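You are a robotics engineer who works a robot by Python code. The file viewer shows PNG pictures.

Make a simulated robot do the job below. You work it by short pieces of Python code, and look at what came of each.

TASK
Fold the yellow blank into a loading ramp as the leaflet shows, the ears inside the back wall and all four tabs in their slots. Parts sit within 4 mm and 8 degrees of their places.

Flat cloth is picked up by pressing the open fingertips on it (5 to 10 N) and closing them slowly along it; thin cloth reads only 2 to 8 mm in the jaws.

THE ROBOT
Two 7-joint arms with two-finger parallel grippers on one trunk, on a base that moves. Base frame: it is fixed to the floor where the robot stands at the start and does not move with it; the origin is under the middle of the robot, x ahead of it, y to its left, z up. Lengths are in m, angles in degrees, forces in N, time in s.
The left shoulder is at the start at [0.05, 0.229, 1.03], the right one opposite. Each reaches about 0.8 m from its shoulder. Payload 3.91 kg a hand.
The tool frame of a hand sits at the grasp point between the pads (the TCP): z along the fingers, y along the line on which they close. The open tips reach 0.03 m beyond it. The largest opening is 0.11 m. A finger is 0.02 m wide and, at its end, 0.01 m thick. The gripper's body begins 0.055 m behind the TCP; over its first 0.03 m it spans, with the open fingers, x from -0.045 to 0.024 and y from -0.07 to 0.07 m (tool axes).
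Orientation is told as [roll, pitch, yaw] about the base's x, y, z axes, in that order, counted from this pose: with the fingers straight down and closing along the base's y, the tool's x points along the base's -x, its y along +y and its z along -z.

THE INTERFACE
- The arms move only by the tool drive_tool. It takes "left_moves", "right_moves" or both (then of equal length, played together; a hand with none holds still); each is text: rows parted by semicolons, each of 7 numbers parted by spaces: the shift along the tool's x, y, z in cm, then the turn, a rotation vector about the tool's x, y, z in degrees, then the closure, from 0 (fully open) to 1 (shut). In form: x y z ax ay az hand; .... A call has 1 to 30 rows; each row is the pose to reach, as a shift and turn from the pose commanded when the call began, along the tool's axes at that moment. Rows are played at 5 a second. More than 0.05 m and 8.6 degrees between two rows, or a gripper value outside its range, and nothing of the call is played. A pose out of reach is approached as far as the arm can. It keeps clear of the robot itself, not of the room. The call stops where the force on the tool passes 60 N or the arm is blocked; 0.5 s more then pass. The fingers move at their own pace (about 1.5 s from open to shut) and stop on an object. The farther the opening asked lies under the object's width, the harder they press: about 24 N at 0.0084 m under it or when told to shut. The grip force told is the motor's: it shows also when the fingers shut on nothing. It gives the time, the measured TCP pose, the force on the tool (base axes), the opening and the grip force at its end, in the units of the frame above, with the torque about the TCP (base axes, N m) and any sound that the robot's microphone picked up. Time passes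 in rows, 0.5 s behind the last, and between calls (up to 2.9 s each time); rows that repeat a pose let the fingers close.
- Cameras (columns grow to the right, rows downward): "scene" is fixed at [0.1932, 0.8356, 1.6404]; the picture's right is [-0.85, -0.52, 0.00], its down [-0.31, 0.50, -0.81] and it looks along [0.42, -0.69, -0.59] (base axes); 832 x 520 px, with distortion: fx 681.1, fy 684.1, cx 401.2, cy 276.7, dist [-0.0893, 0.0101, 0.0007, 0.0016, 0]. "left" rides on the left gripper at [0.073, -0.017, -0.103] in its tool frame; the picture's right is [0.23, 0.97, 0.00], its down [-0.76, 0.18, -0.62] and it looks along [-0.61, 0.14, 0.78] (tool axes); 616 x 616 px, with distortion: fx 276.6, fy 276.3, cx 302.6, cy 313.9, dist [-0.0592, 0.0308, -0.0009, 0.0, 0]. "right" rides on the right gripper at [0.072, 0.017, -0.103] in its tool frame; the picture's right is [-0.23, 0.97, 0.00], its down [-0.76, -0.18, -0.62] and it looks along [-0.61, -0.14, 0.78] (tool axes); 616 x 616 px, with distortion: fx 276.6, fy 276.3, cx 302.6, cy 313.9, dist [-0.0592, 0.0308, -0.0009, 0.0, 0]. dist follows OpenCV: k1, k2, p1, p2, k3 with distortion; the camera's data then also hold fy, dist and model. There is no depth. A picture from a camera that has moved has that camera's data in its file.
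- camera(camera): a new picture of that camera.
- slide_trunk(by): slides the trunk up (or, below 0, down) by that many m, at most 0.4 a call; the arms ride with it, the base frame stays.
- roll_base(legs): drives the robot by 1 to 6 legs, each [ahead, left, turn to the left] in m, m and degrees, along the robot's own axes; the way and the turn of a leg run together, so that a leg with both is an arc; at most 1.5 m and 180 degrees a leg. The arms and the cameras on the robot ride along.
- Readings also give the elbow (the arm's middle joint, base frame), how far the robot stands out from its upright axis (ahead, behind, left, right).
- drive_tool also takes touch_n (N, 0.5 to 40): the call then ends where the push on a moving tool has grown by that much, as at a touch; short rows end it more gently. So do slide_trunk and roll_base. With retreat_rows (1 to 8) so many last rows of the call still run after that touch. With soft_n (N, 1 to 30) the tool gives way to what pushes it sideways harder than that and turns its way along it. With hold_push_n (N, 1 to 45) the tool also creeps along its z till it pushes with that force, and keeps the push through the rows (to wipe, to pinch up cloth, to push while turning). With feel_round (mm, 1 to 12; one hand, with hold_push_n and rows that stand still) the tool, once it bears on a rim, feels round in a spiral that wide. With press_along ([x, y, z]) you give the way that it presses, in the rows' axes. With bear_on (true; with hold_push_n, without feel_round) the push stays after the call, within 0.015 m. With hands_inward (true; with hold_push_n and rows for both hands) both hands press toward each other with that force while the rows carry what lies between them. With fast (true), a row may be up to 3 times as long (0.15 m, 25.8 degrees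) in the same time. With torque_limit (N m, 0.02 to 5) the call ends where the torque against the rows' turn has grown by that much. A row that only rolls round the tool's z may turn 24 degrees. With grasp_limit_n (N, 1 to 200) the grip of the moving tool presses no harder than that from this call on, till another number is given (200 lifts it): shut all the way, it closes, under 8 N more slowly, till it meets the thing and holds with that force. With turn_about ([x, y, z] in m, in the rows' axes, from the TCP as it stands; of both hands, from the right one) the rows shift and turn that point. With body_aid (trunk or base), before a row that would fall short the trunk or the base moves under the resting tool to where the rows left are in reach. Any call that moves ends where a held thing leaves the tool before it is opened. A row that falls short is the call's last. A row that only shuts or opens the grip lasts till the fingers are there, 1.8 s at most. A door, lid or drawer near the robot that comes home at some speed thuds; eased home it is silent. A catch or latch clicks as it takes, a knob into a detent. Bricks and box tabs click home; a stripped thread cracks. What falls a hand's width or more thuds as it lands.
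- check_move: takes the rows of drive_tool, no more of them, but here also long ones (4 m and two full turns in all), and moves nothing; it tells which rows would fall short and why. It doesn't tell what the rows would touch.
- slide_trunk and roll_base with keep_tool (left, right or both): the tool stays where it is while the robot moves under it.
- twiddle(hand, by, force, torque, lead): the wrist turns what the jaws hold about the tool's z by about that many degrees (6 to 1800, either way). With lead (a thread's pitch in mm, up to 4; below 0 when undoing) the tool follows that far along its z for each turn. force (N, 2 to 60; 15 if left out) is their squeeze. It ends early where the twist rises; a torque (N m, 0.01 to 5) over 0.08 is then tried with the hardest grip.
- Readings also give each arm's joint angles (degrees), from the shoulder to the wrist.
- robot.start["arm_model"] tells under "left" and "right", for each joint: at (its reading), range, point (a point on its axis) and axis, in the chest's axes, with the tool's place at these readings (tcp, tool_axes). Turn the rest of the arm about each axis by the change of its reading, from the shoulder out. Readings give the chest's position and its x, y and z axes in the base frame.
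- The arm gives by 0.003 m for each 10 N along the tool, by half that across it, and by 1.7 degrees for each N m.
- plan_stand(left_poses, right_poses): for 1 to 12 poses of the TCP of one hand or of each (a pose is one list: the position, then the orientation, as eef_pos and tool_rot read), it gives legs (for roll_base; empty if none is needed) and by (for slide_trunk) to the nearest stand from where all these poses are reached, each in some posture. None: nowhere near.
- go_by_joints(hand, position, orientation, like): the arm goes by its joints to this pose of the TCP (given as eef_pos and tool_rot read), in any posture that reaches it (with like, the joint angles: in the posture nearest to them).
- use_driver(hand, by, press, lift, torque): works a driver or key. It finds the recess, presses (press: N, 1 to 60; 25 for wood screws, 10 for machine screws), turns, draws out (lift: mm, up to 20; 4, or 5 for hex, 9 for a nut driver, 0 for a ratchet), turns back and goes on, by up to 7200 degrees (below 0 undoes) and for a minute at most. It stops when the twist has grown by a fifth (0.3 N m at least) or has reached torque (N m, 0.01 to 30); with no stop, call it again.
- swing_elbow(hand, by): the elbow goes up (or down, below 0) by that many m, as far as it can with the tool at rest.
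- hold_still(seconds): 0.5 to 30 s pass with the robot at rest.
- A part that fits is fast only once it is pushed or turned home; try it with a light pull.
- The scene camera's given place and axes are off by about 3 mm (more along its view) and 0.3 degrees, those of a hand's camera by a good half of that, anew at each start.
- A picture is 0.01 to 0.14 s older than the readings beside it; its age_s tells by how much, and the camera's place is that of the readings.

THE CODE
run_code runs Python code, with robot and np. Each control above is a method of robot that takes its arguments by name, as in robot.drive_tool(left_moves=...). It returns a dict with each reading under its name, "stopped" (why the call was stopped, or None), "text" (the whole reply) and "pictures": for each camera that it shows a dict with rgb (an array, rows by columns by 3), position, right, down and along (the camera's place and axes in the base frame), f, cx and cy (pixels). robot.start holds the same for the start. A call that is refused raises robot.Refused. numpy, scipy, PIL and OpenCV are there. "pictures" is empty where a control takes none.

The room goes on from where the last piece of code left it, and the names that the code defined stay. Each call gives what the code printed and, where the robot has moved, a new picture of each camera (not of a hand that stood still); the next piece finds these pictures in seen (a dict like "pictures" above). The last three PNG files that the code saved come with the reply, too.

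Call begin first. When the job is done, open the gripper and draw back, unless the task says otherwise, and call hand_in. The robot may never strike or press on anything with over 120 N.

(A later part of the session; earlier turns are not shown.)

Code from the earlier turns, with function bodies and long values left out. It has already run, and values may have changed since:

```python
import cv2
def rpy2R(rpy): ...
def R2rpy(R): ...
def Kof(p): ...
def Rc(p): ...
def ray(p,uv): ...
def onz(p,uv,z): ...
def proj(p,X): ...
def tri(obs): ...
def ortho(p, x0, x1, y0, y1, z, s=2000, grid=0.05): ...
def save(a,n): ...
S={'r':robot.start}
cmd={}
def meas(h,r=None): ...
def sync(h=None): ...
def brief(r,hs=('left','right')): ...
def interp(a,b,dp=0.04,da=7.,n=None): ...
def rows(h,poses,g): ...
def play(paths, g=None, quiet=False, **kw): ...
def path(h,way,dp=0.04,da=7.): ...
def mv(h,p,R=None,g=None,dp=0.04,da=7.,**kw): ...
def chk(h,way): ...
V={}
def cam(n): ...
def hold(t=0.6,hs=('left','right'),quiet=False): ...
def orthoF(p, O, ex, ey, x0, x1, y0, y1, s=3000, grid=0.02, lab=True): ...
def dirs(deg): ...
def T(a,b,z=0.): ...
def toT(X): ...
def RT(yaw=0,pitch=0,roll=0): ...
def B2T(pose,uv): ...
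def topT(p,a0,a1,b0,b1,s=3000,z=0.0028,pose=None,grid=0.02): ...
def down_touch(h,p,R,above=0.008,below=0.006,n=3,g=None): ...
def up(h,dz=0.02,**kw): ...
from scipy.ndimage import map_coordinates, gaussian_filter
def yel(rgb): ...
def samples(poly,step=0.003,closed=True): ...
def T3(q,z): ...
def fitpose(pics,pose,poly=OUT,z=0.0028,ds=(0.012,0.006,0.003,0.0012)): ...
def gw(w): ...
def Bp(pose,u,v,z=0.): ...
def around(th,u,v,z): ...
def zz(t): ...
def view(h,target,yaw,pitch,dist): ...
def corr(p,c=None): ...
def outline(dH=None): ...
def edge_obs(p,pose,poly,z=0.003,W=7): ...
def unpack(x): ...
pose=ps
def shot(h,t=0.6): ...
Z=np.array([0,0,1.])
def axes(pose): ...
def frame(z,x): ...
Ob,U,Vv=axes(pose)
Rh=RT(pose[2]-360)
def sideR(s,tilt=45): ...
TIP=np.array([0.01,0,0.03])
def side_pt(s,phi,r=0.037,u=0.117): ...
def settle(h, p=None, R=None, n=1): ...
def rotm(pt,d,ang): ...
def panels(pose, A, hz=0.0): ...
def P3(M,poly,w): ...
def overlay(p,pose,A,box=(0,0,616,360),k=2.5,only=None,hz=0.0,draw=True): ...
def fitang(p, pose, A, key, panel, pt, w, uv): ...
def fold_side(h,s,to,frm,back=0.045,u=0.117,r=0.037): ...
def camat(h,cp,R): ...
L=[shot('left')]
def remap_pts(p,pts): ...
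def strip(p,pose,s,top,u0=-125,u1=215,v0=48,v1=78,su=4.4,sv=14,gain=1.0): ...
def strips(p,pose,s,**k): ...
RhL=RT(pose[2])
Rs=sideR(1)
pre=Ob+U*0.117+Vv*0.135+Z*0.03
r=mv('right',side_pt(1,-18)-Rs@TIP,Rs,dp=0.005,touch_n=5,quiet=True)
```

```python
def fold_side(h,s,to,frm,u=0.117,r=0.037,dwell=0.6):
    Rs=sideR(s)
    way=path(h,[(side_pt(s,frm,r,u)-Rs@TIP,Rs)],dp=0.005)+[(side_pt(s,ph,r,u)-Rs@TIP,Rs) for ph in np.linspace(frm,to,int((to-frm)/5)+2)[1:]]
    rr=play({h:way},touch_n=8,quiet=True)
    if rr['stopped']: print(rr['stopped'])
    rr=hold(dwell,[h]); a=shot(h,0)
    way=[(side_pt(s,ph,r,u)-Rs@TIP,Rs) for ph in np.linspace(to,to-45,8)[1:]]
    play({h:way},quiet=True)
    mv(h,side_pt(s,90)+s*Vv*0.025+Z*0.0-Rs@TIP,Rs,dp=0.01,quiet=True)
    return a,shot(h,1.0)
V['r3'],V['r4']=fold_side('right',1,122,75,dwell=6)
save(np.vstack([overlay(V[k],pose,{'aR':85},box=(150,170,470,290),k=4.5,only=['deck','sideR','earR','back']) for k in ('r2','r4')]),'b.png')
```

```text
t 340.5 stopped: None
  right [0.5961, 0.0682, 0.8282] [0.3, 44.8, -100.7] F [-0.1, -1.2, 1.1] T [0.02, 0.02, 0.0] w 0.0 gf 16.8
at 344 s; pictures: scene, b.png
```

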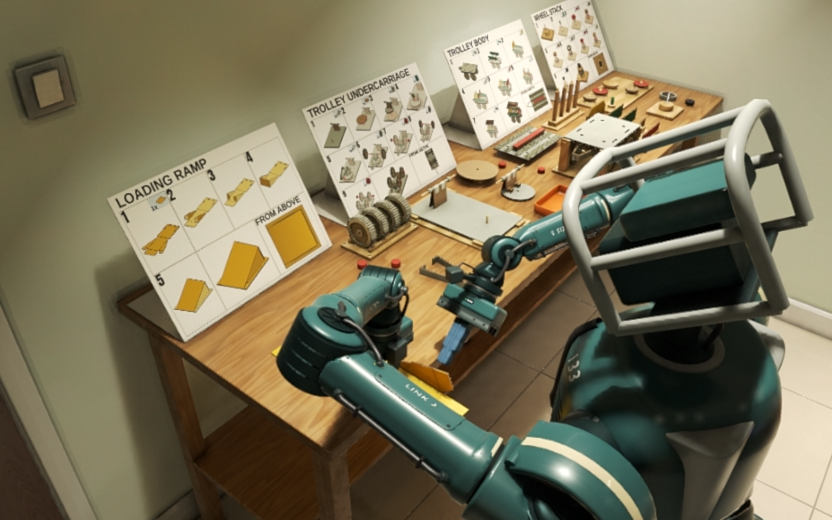

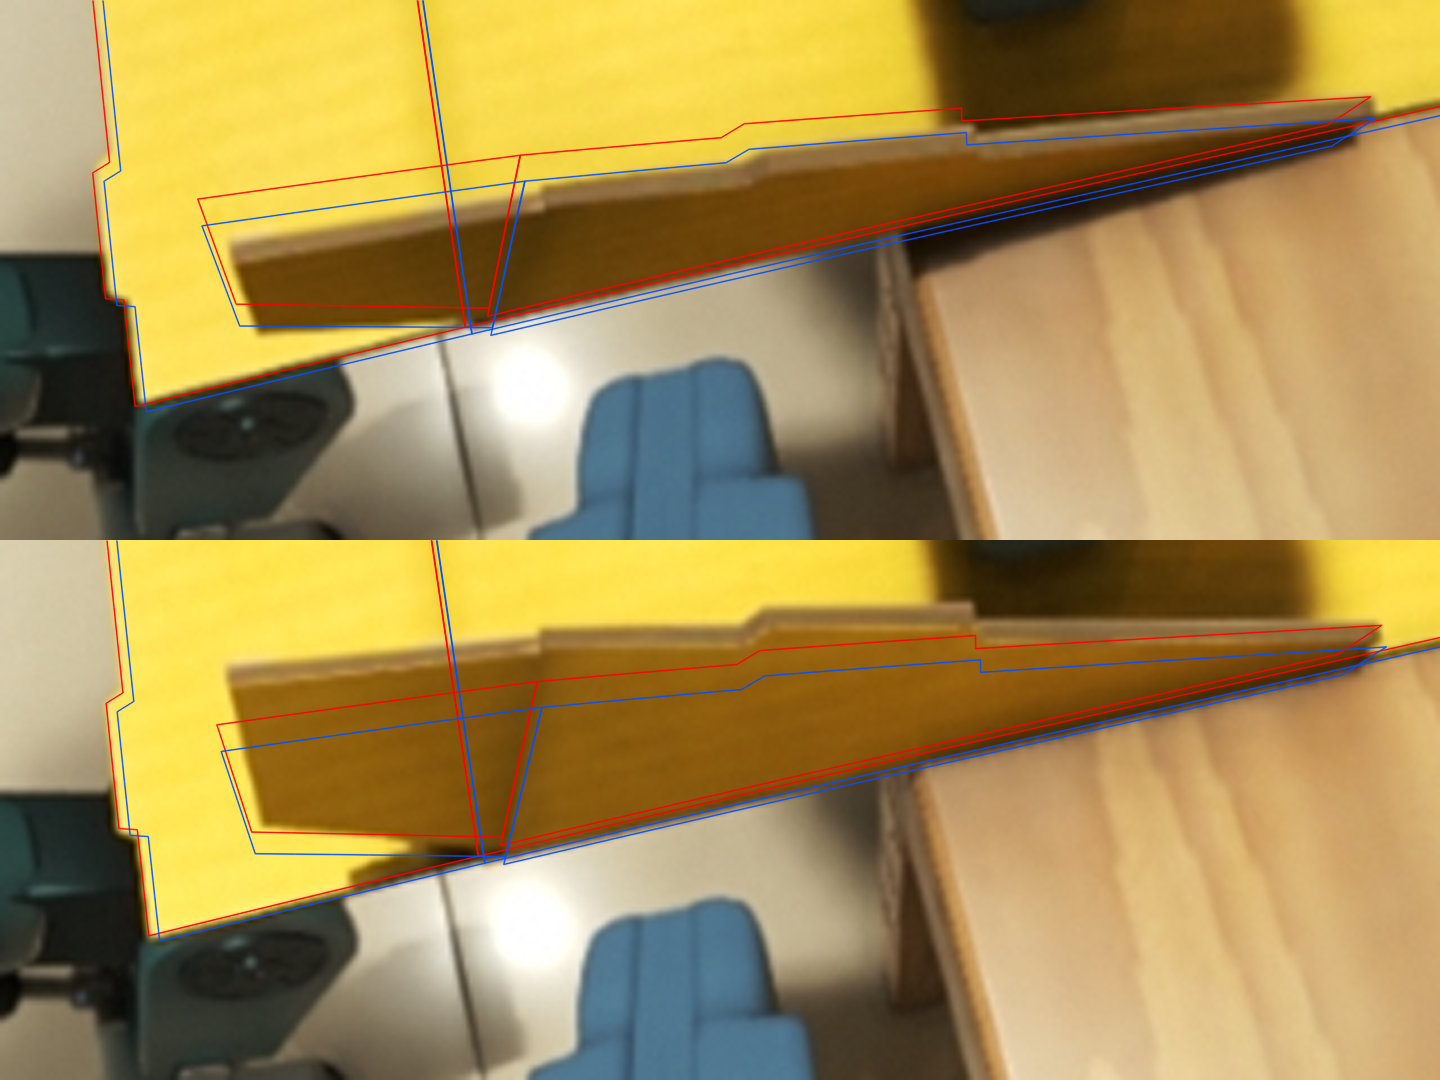

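```python
def prof_edges(p,pose,s,ur,top,v0=50,v1=76,n=4):
    O_,U_,V_=axes(pose)
    us=np.arange(ur[0],ur[1],0.5); vs=np.arange(v0,v1,0.05); UU,VV=np.meshgrid(us,vs)
    hh=np.interp(UU,[21.9,78,78.3,103.3,106.2,127.9,161.7],[7.3,30,33.7,43.3,41.2,49.2,58.3]) if top else np.full_like(UU,1.5)
    o=remap_pts(p,O_+(UU[...,None]*U_+s*VV[...,None]*V_+hh[...,None]*Z)/1000).astype(float).mean(1)
    g=np.linalg.norm(gaussian_filter(o,(3,0),order=(1,0)),axis=1)
    pk=[i for i in range(5,len(g)-5) if g[i]==g[max(0,i-14):i+15].max() and g[i]>0.15*g.max()]
    pk=sorted(sorted(pk,key=lambda i:-g[i])[:n]); return [round(float(vs[i]),2) for i in pk]
def measure_side(h,s,name,uc=0.085,vc=0.066,zc=0.15):
    Rv=frame(-Z,-s*Vv); cp=Ob+U*uc+s*Vv*vc+Z*zc
    mv(h,camat(h,cp+Z*0.05,Rv),Rv,g=1.0,quiet=True); mv(h,camat(h,cp,Rv),Rv,quiet=True)
    p=shot(h,0.8); V[name]=p
    save(strips(p,pose,s,u0=-40,su=6),name+'.png')
    print(s,'base edge',prof_edges(p,pose,s,(-14,-4),False,n=1),'deck edge',prof_edges(p,pose,s,(4,14),False,n=1),'back edge',prof_edges(p,pose,s,(194,203),False))
    print('  tip',prof_edges(p,pose,s,(27,37),True),'tab',prof_edges(p,pose,s,(91,101),True),'shoulder',prof_edges(p,pose,s,(109,123),True),'foot',prof_edges(p,pose,s,(110,135),False))
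    mv(h,camat(h,cp+Z*0.06,Rv),Rv,quiet=True)
sync('left'); mv('left',Bp(pose,0.06,0,0.14),RhL,dp=0.01,quiet=True)
mv('left',T(-0.2,0.30,0.17),RT(90),quiet=True)
mv('right',cmd['right'][0]+Vv*0.02+Z*0.05,None,quiet=True)
measure_side('right',1,'mR')
mv('right',T(-0.2,-0.18,0.17),RT(-90),quiet=True)
measure_side('left',-1,'mL')
```

```text
cam uvw 84.82663884361729 67.04769895758638 150.48509146879573
1 base edge [71.95] deck edge [57.85] back edge [50.9, 55.0, 59.9, 74.7]
  tip [53.75, 58.55, 61.5] tab [56.75, 59.6, 62.65, 69.75] shoulder [56.6, 62.75, 70.7, 73.25] foot [52.4, 61.0, 70.7, 71.95]
cam uvw 84.06184433093483 -70.55239525524618 142.0722877442
-1 base edge [72.9] deck edge [62.7] back edge [52.1, 55.95, 60.05, 73.8]
  tip [57.65, 61.65, 63.4] tab [57.75, 60.15, 64.1, 75.25] shoulder [57.1, 59.7, 64.25] foot [51.9, 55.55, 61.5]
at 363 s; pictures: scene, right, left, mR.png, mL.png
```

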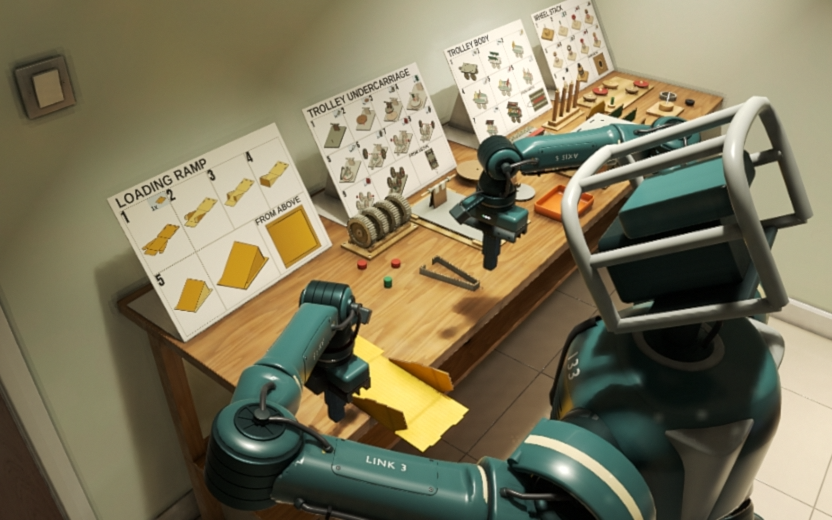

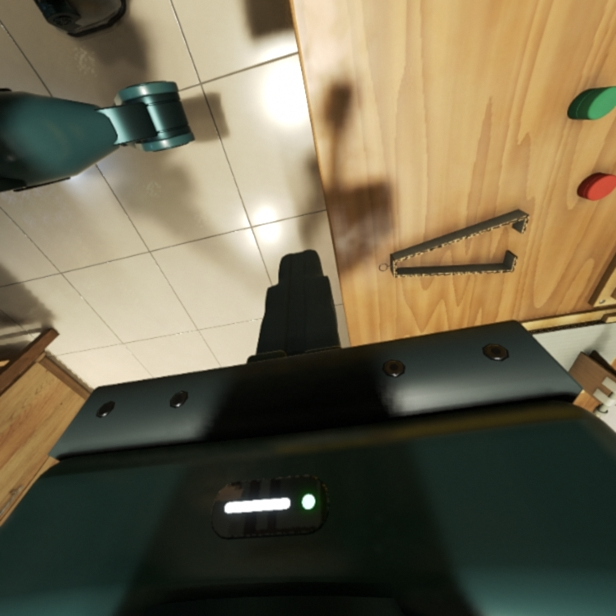

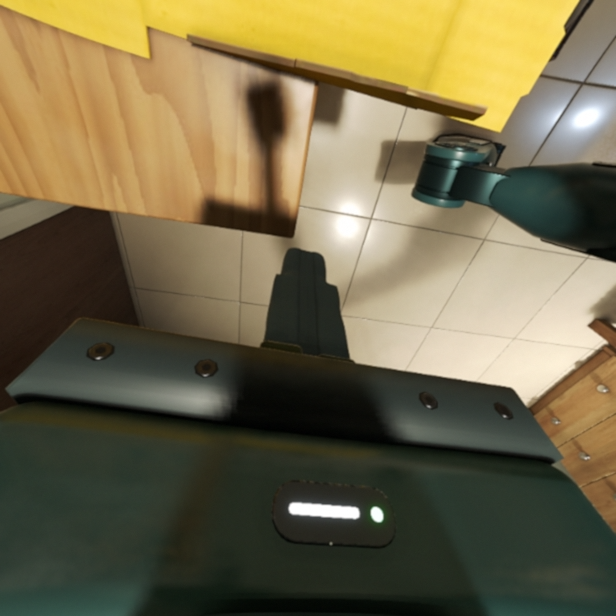

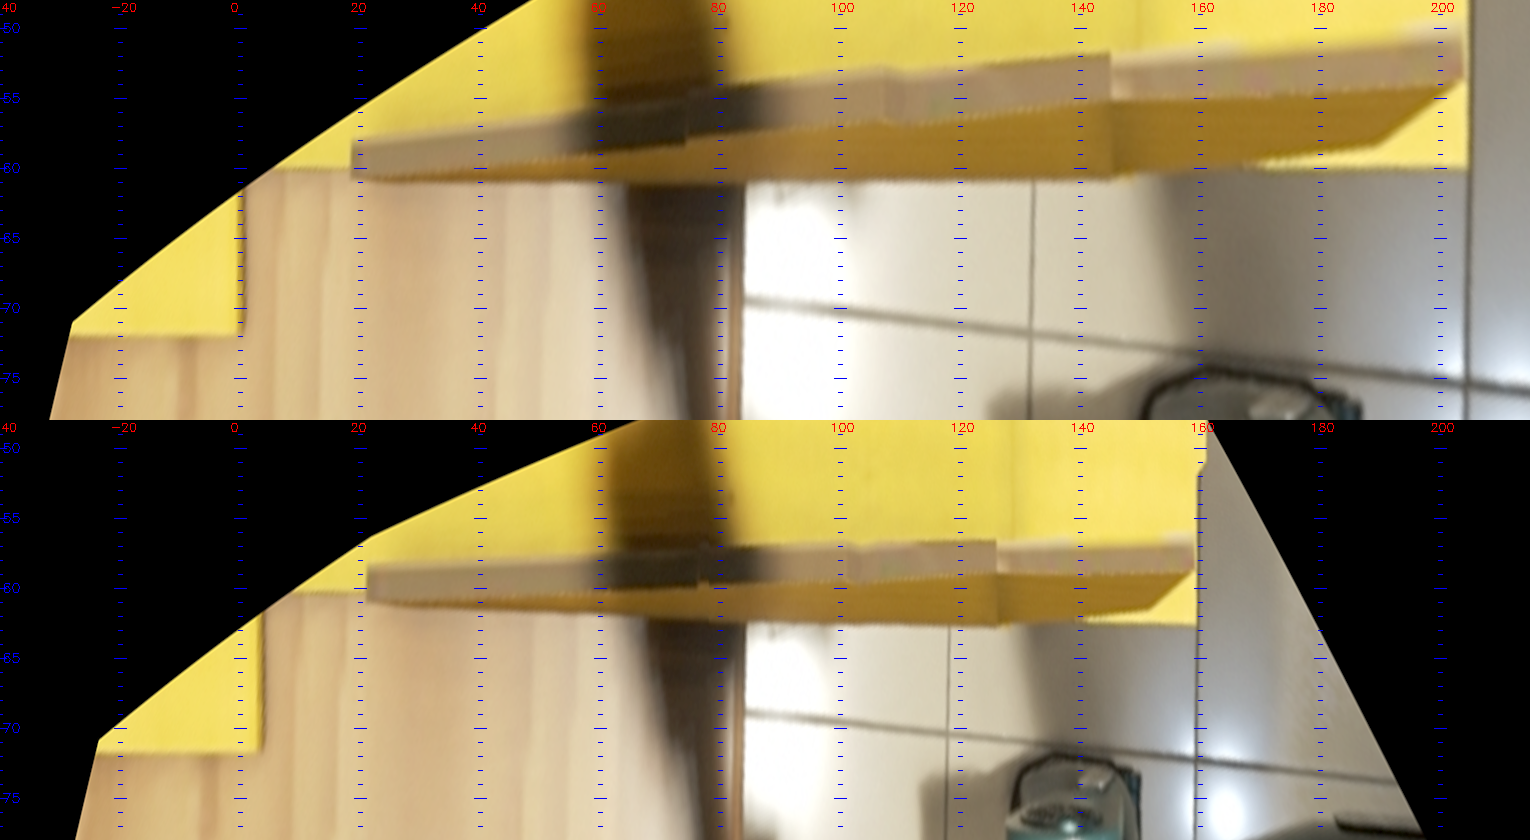

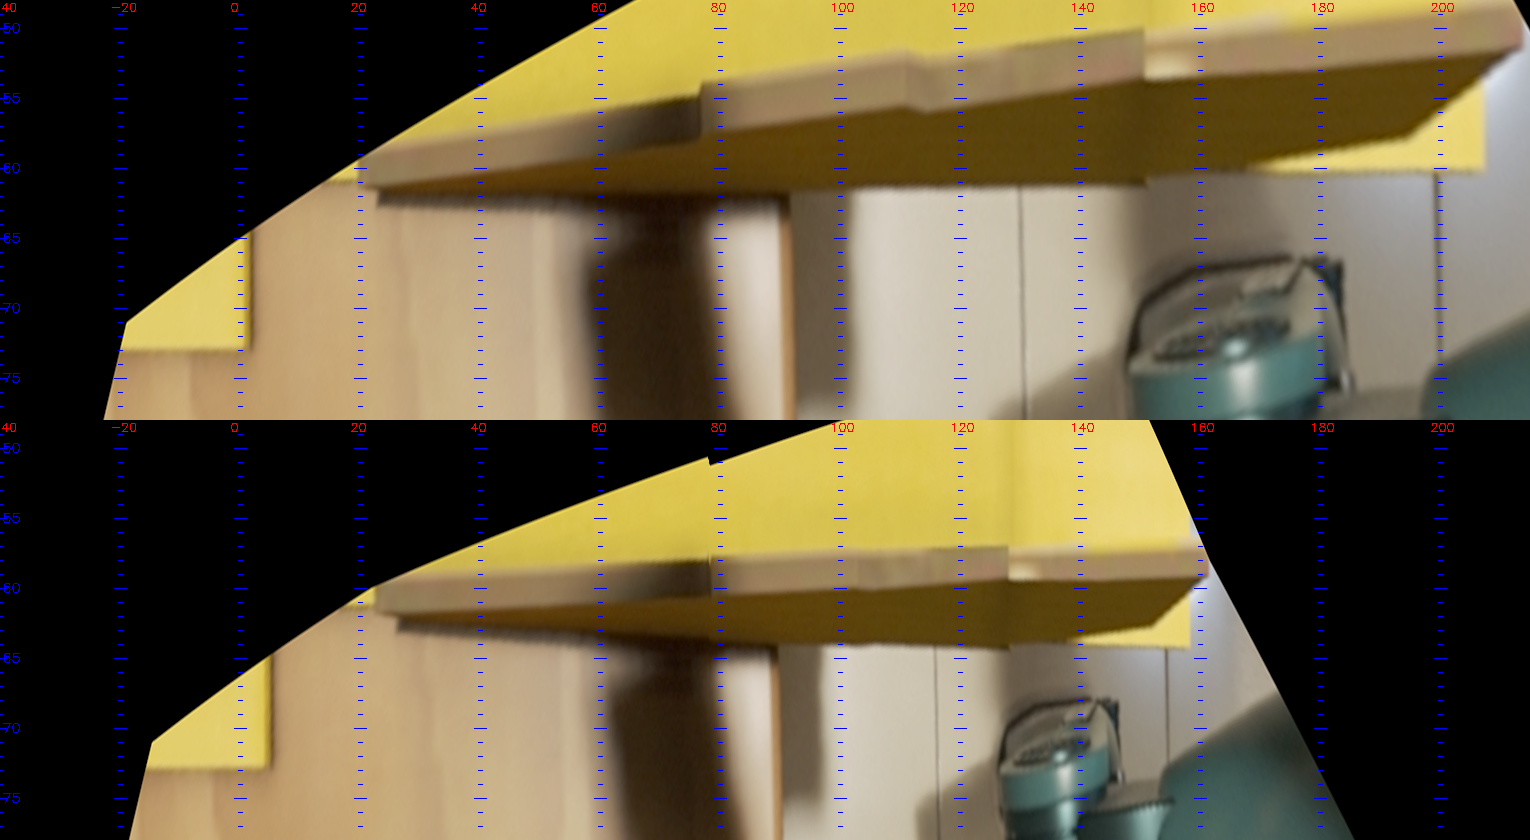

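```python
mv('left',T(-0.22,0.30,0.17),RT(120),quiet=True)
mv('right',Bp(pose,0.050,0,0.14),Rh,g=gw(0.045),quiet=True); settle('right')
r=down_touch('right',Bp(pose,0.050,0,0.033),Rh)
r=play({'right':[cmd['right']]*8},hold_push_n=15,bear_on=True)
def ear_geo(s,beta):
    e=-0.374*U+0.927*Z; n0=0.927*U+0.374*Z; b=np.radians(beta)
    A_=Ob+U*0.1464+s*Vv*0.0598+Z*0.0033
    return A_,e,np.cos(b)*n0-np.sin(b)*s*Vv,np.cos(b)*s*Vv+np.sin(b)*n0
def earR(s,bt=62,tilt=22):
    A_,e,n,m=ear_geo(s,bt); t=np.radians(tilt)
    return frame(-m*np.cos(t)-e*np.sin(t),e)
def supp(R,d):
    # support distance of the shut fingertips' end (about the point 2 cm beyond the TCP) along d
    l=R.T@d; rr=0.004
    return 0.01*abs(l[0])+(0.01-rr)*(abs(l[1])+l[2])+rr*np.hypot(l[1],l[2])
def ear_pose(s,beta,R,n_=0.022,e_=0.036,gap=0):
    A_,e,n,m=ear_geo(s,beta)
    c=A_+e*e_+n*n_+m*(0.0013+gap+supp(R,-m))
    return c-R[:,2]*0.02,R
Re=earR(-1); print(R2rpy(Re))
chk('left',[ear_pose(-1,0,Re,gap=0.03),ear_pose(-1,0,Re),ear_pose(-1,60,Re),ear_pose(-1,130,Re)])
```

```text
t 374.7 stopped: None
  right [0.6779, 0.1255, 0.8113] [0.1, 0.0, 169.2] F [-3.5, -1.6, 14.9] T [0.06, 0.07, -0.04] w 0.0455 gf 0.2
  >> right joints allow a turn about the tool's z of: [120.0, -240.0]
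[ 15.046   47.4019 154.1243]
every row is in reach
at 375 s; pictures: scene, right, left
```

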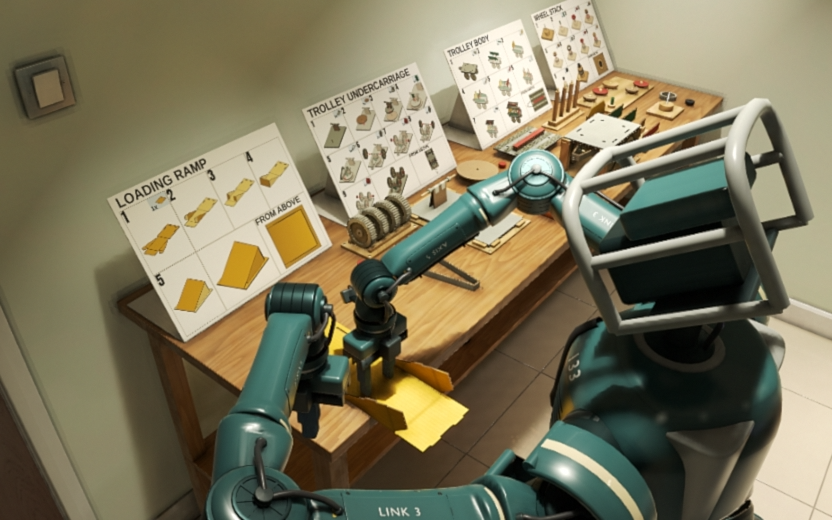

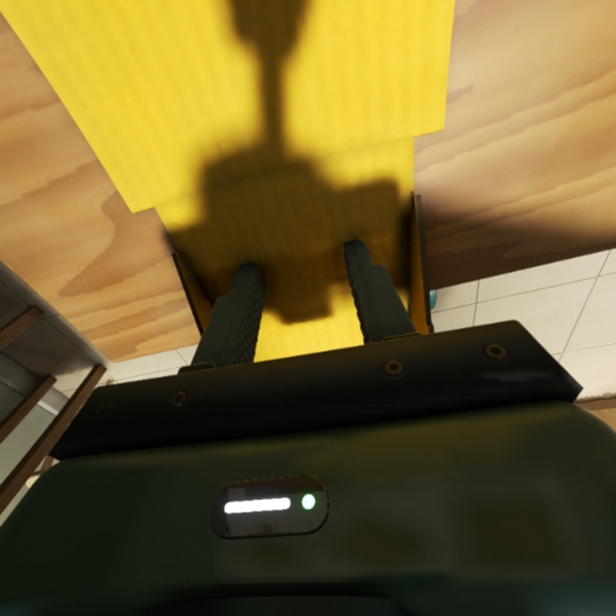

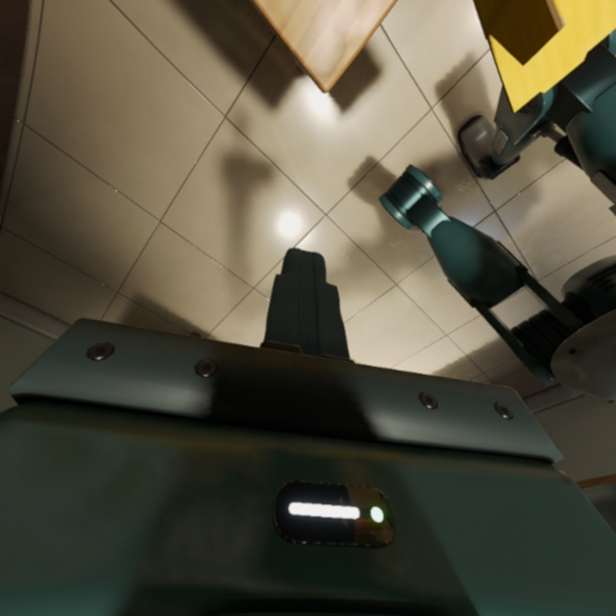

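```python
p=V['s0']; tp,tR=p['tool']
o=orthoF(p,tp+tR[:,0]*0.01,tR[:,2],tR[:,1],-0.06,0.04,-0.03,0.03,s=9000,grid=0.005)
p=V['r2']; tp,tR=p['tool']
o2=orthoF(p,tp+tR[:,0]*0.01,tR[:,2],tR[:,1],-0.06,0.04,-0.03,0.03,s=9000,grid=0.005)
save(np.hstack([o,o2]),'a.png')
```

```text
at 375 s; pictures: a.png
```

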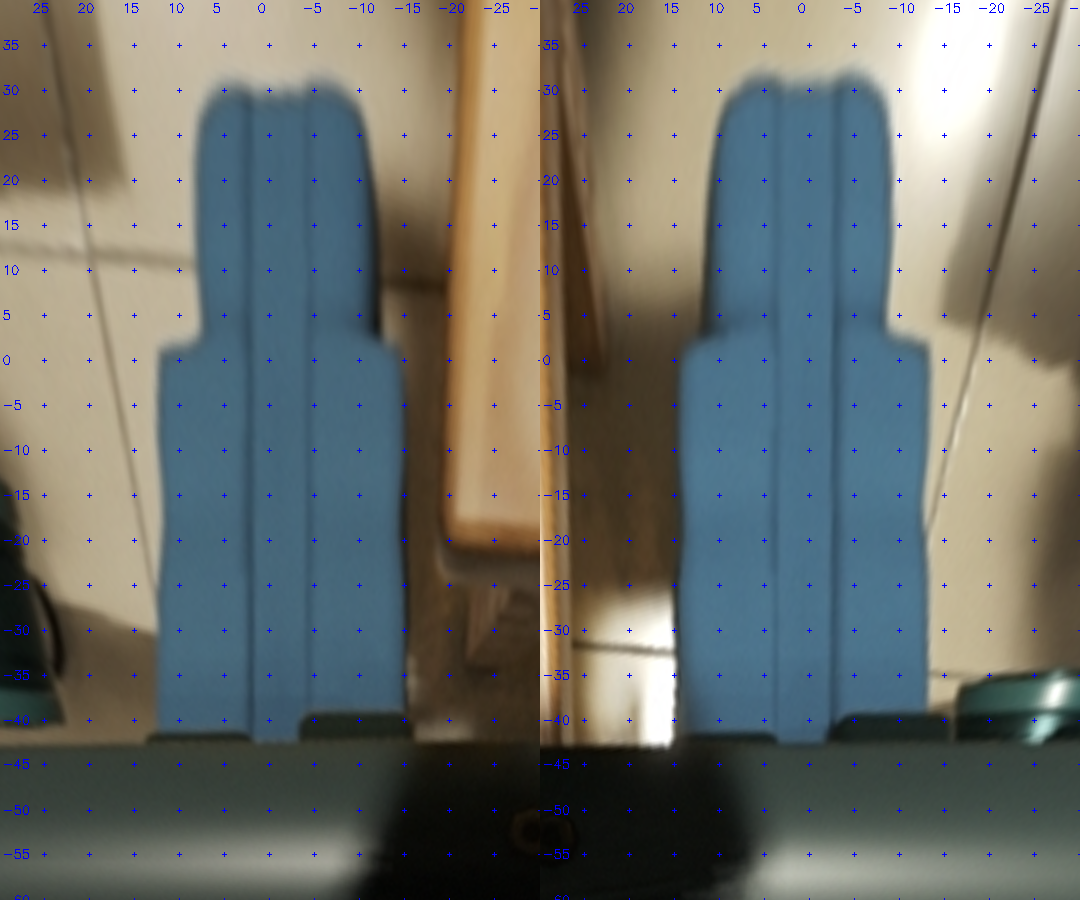

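```python
sync('right')
mv('right',Bp(pose,0.062,0,0.038),Rh,dp=0.005,quiet=True); settle('right')
play({'right':[cmd['right']]*6},{'right':gw(0.097)},quiet=True); hold(1,['right'])
r=mv('right',cmd['right'][0]-Z*0.012,None,dp=0.001,touch_n=3,quiet=True)
r=play({'right':[cmd['right']]*8},hold_push_n=15,bear_on=True)
d=meas('right')[0]-Ob; print('holder uv',d@U,d@Vv)
V['h1']=shot('right',0)
p,R=ear_pose(-1,0,Re,n_=0.027,e_=0.03,gap=0.03)
mv('left',p+Z*0.06,R,quiet=True); mv('left',p,R,quiet=True); settle('left')
mv('left',*ear_pose(-1,0,Re,n_=0.027,e_=0.03,gap=0.004),dp=0.01)
save(overlay(shot('left'),pose,{'aL':90,'aR':90}),'a.png')
save(overlay(V['h1'],pose,{'aL':90,'aR':90}),'b.png')
```

```text
t 379.9 stopped: None
  right [0.6643, 0.1284, 0.8182] [-0.3, 0.2, 169.1] F [0.6, 0.0, 0.8] T [-0.01, -0.03, 0.01] w 0.0965 gf 0.1
t 383.0 stopped: None
  right [0.6633, 0.1284, 0.8126] [0.0, 0.2, 169.2] F [-1.7, -1.7, 15.6] T [-0.13, 0.11, 0.0] w 0.0964 gf 0.0
  >> right joints allow a turn about the tool's z of: [120.0, -240.0]
holder uv 0.06297890720441021 -0.0002050694800816172
t 388.7 stopped: None
  left [0.5769, 0.2415, 0.8341] [13.2, 45.3, 150.9] F [0.6, 0.3, 0.1] T [0.0, -0.03, -0.02] w 0.0 gf 16.8
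  >> left joints allow a turn about the tool's z of: [280.0, -170.0]
at 389 s; pictures: scene, right, left, a.png, b.png
```

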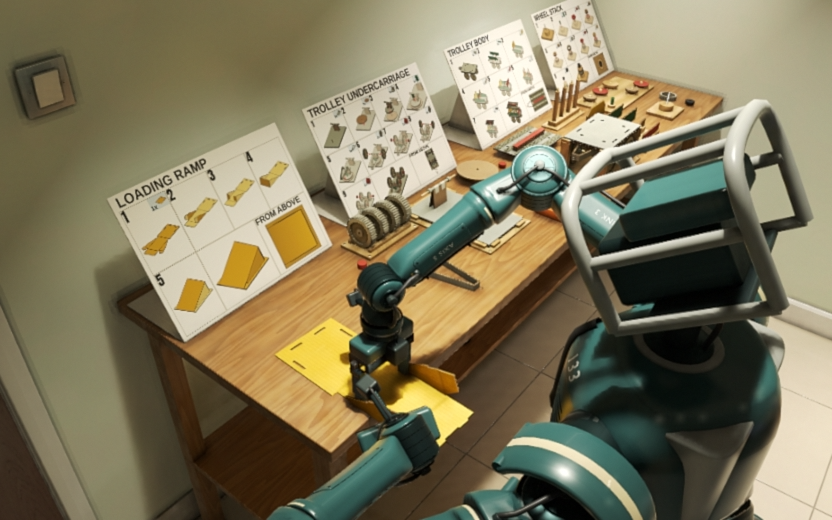

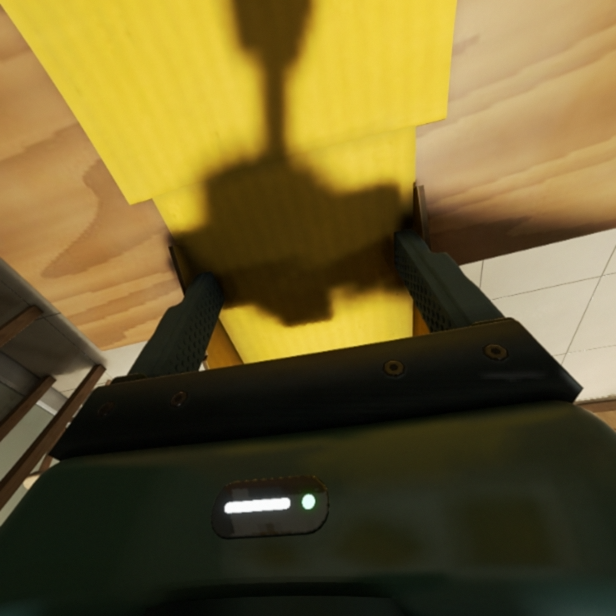

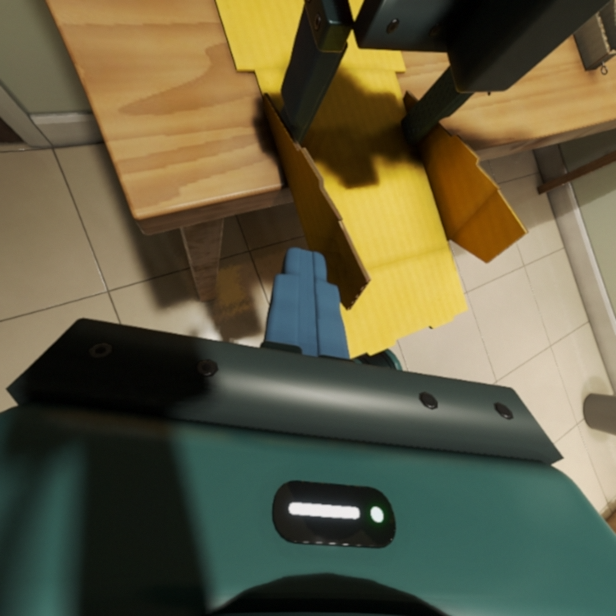

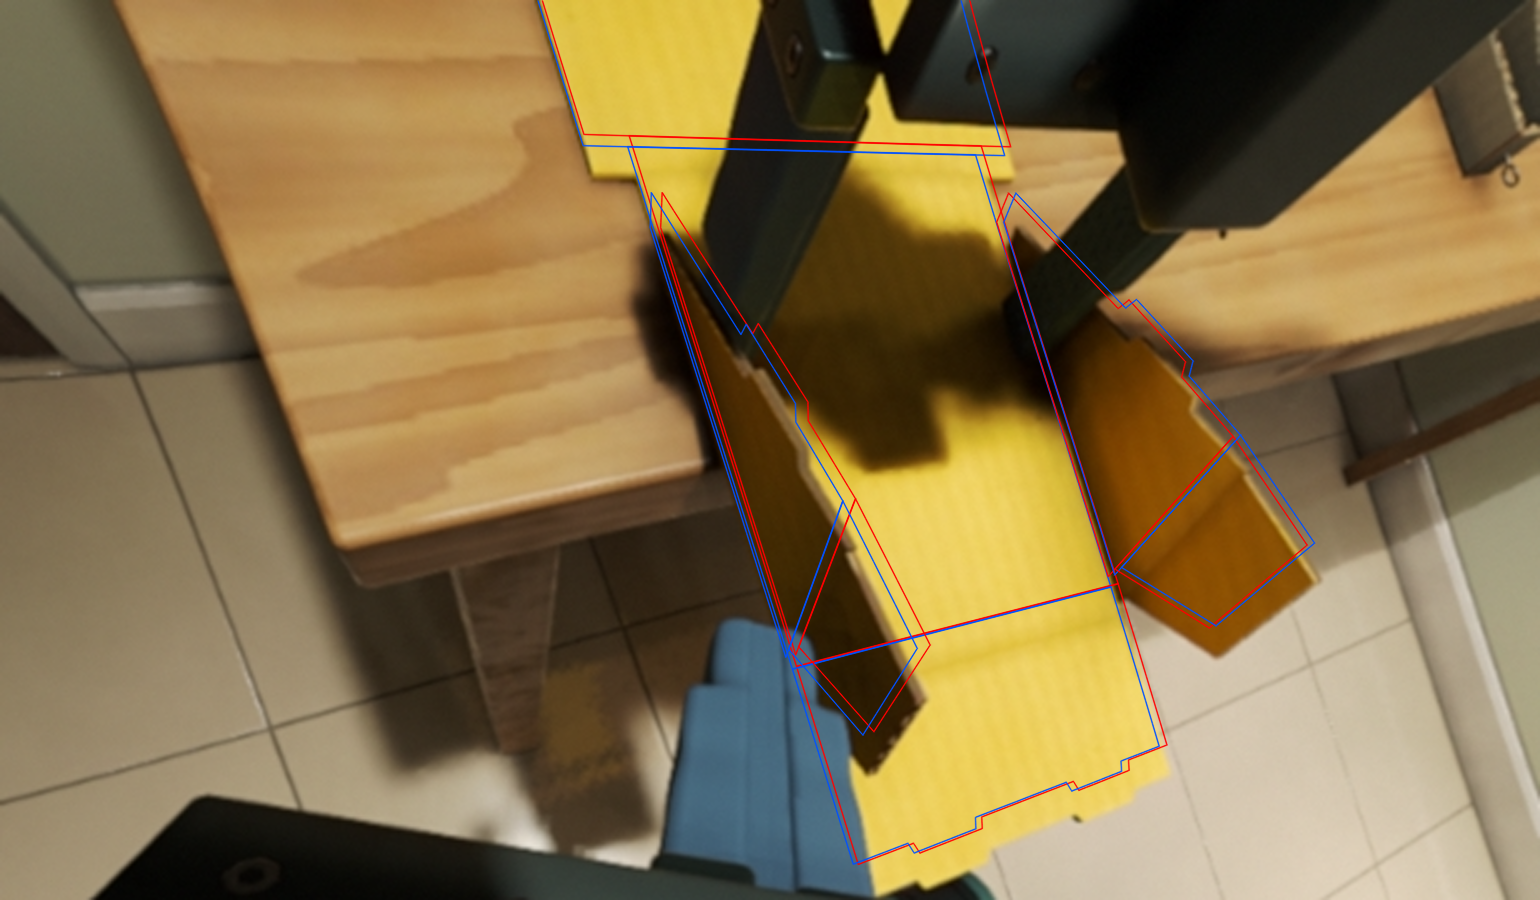

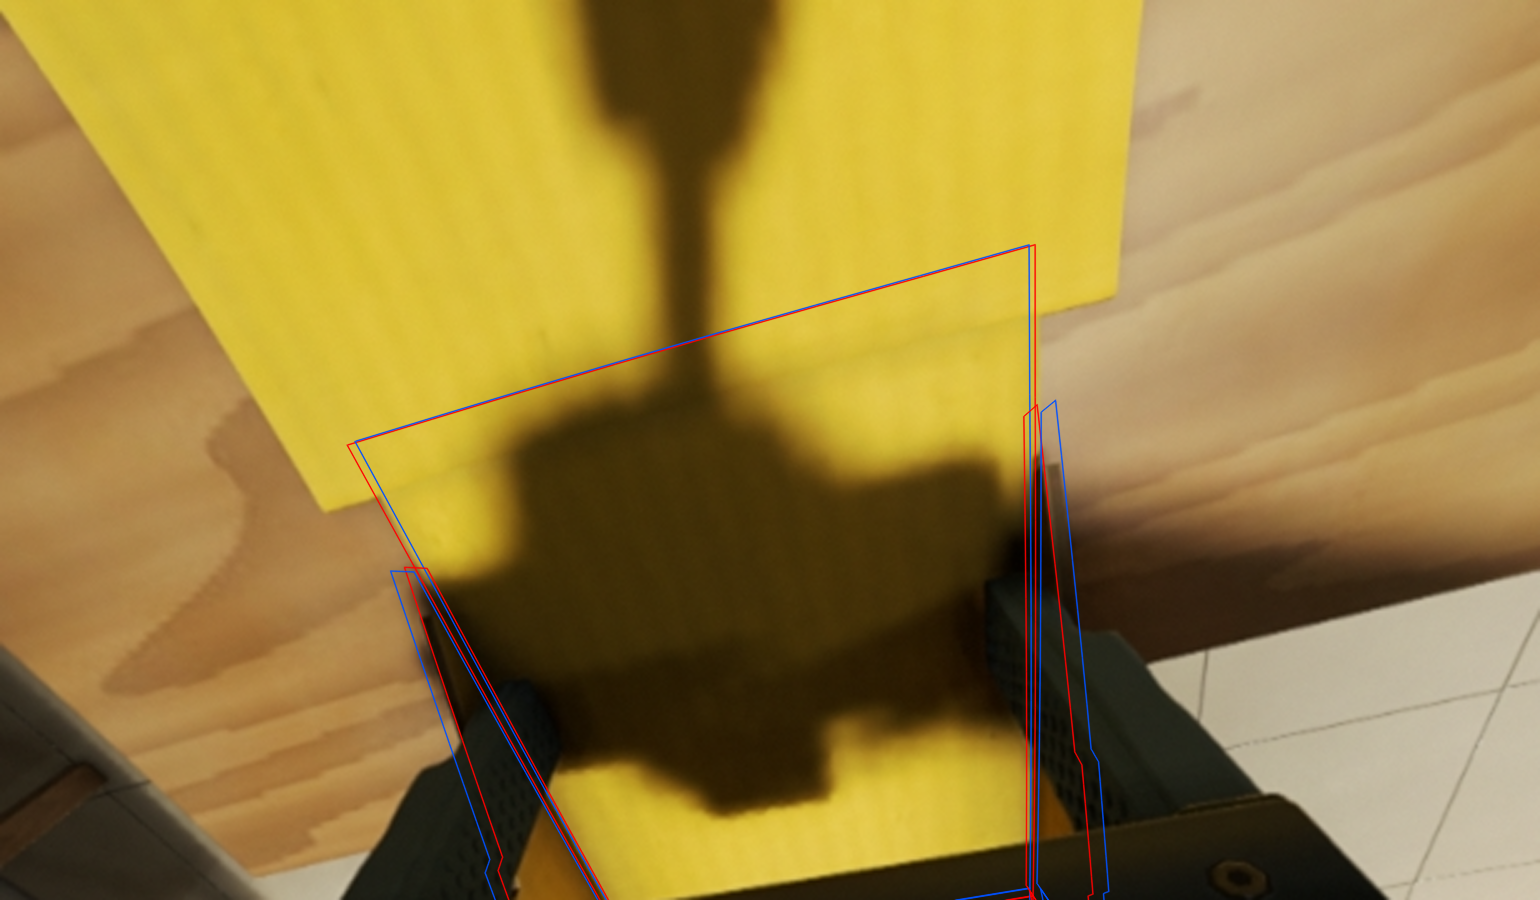

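```python
hf=[(-155,0),(-155,72.2),(0.5,72.2),(0.5,60),(22,60),(151,60),(206.5,60),(206.5,42),(209.7,41),(209.7,19),(206.5,18),(206.5,0)]
FLAT=np.array(hf+[(u,-v) for u,v in hf[::-1]])/1000
pl=shot('left',0)
g=B2T(pose,(0.011,0))
for ps_ in ([pl],[V['h1']],[pl,V['h1']]):
    pose2=fitpose(ps_,(g[0],g[1],pose[2]),FLAT,z=0.0025,ds=(0.004,0.002,0.001)); print(pose2)
pose=pose2; Ob,U,Vv=axes(pose)
save(overlay(pl,pose,{'aL':90,'aR':90}),'a.png')
```

```text
(np.float64(-0.100901036339158), np.float64(0.07292506532053608), np.float64(176.32653595585526))
(np.float64(-0.10241220223685565), np.float64(0.07044412273120099), np.float64(176.50469654460719))
(np.float64(-0.10069091567211932), np.float64(0.07043008305248313), np.float64(175.15328014414342))
at 389 s; pictures: a.png
```

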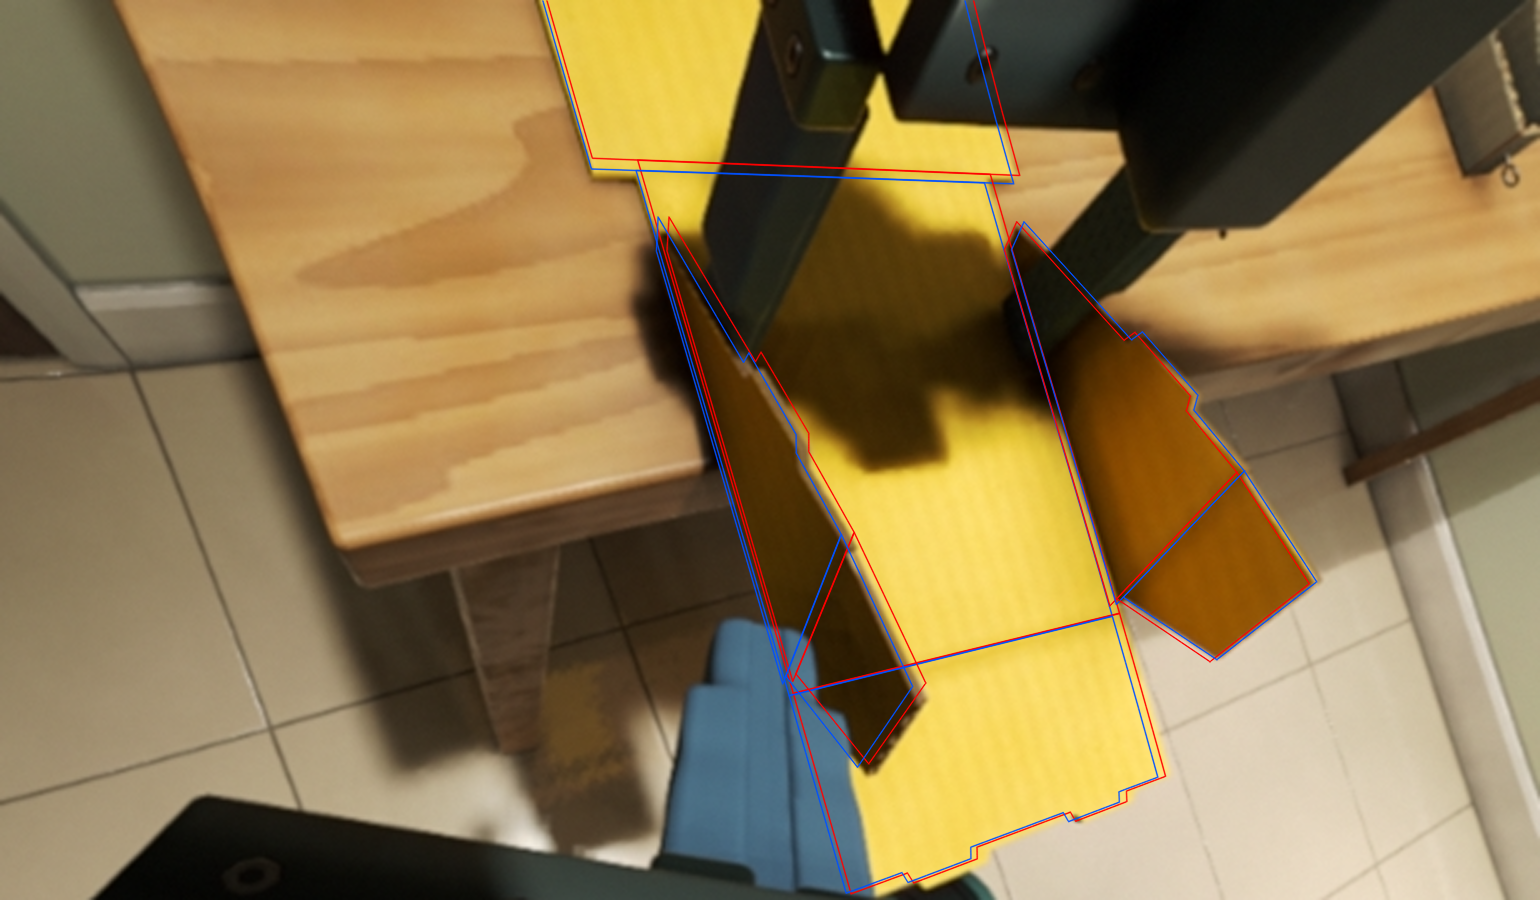

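```python
pose=(-0.1018,0.0724,176.4); Ob,U,Vv=axes(pose)
print(S['r']['left_joint angles'],S['r']['left_elbow'],S['r']['chest position'])
print(cmd['left'][0],R2rpy(cmd['left'][1]))
Re=earR(-1); sync('left')
r=mv('left',*ear_pose(-1,0,Re,n_=0.027,e_=0.03,gap=0.005),dp=0.01); print(r['text']); print(cmd['left'][0],R2rpy(cmd['left'][1]))
```

```text
[94.2, 57.9, -113.3, 143.6, -148.5, 49.9, 80.5] [0.4823, 0.6326, 1.0395] [0.1952, 0.184, 1.0313]
[0.572  0.2346 0.8358] [ 15.046   47.4019 154.1243]
t 389.8 stopped: None
  left [0.5741, 0.2408, 0.834] [13.5, 45.6, 151.3] F [0.1, -1.0, 0.2] T [-0.04, 0.02, 0.0] w 0.0 gf 17.2
  >> left hand out of reach, approached as far as the arm can: row 1 (row 1: joint 4 at its end (1 is at the shoulder); short by 0.005 m and 1.0 degrees)
  >> left joints allow a turn about the tool's z of: [280.0, -170.0]
time: 389.8
left_eef_pos: [0.5741, 0.2408, 0.834]
left_tool_rot: [13.5, 45.6, 151.3]
left_wrist_force: [0.1, -1.0, 0.2]
left_wrist_torque: [-0.04, 0.02, 0.0]
left_width: 0.0
left_finger_force: 17.2
left_joint angles: [93.5, 58.1, -113.1, 143.8, -149.7, 49.8, 81.0]
left_elbow: [0.4811, 0.6335, 1.0351]
left hand out of reach, approached as far as the arm can: row 1 (row 1: joint 4 at its end (1 is at the shoulder); short by 0.005 m and 1.0 degrees)
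right_eef_pos: [0.6632, 0.1284, 0.8126]
right_tool_rot: [0.0, 0.4, 169.2]
right_wrist_force: [-1.0, -0.5, 15.2]
right_still pressing with: 15
right_wrist_torque: [-0.13, 0.06, 0.03]
right_width: 0.0964
right_finger_force: 0.2
right_joint angles: [111.5, 4.2, -125.3, 83.8, -61.9, 61.6, 69.4]
right_elbow: [0.5081, -0.0938, 1.1364]
left joints allow a turn about the tool's z of: [280.0, -170.0]
trunk travel left (down, up): [-0.254, 0.249]
robot x, y, heading: [0.1958, 0.1848, -6.9]
stands out: [0.57, 0.295, 0.547, 0.302]
chest position: [0.1952, 0.184, 1.0313]
chest axes: [[0.9925, -0.1221, 0.0012], [0.1221, 0.9925, 0.0], [-0.0012, 0.0001, 1.0]]
[0.5635 0.2392 0.8358] [ 15.046   47.4019 154.0363]
at 390 s; pictures: scene
```

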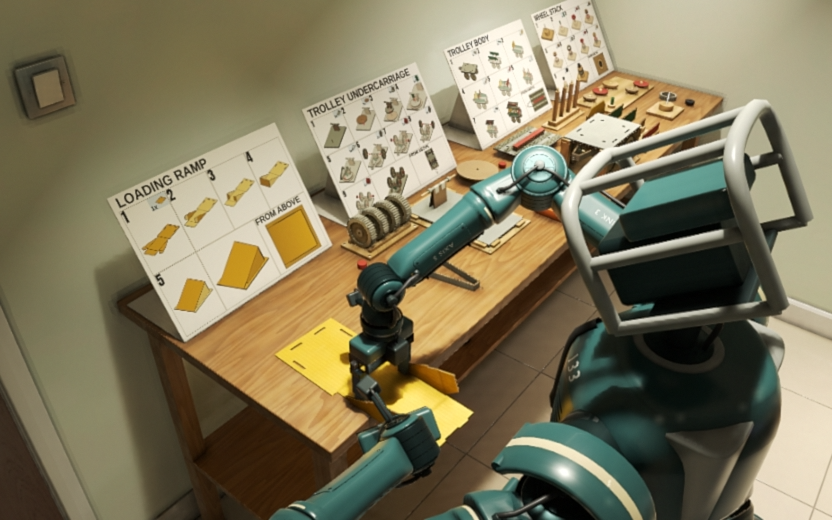

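```python
def release(h,dz=0.03):
    sync(h); p,R=cmd[h]
    play({h:[(p+Z*z,R) for z in (0.002,0.004,0.007,0.012,0.02,dz)]},quiet=True); sync(h)
sync('left'); mv('left',cmd['left'][0]-Vv*0.04,None,quiet=True); mv('left',cmd['left'][0]-Vv*0.02+Z*0.07-U*0.04,None,quiet=True)
sync('right'); play({'right':[cmd['right']]*3},{'right':gw(0.085)},quiet=True)
release('right'); up('right',0.08)
r=robot.roll_base(legs=[[-0.08,0,0]]); S['r']=r; sync(); print(r['robot x, y, heading'])
mv('right',Bp(pose,0.062,0,0.14),Rh,quiet=True)
p=shot('right'); pose2=fitpose([p],pose,FLAT,z=0.0025,ds=(0.004,0.002,0.001)); print(pose2)
save(overlay(p,pose2,{'aL':90,'aR':90}),'a.png')
```

```text
[0.1198, 0.1939, -7.0]
(np.float64(-0.1007196216201451), np.float64(0.0685878749256581), np.float64(179.2122054788947))
at 399 s; pictures: scene, right, left, a.png
```

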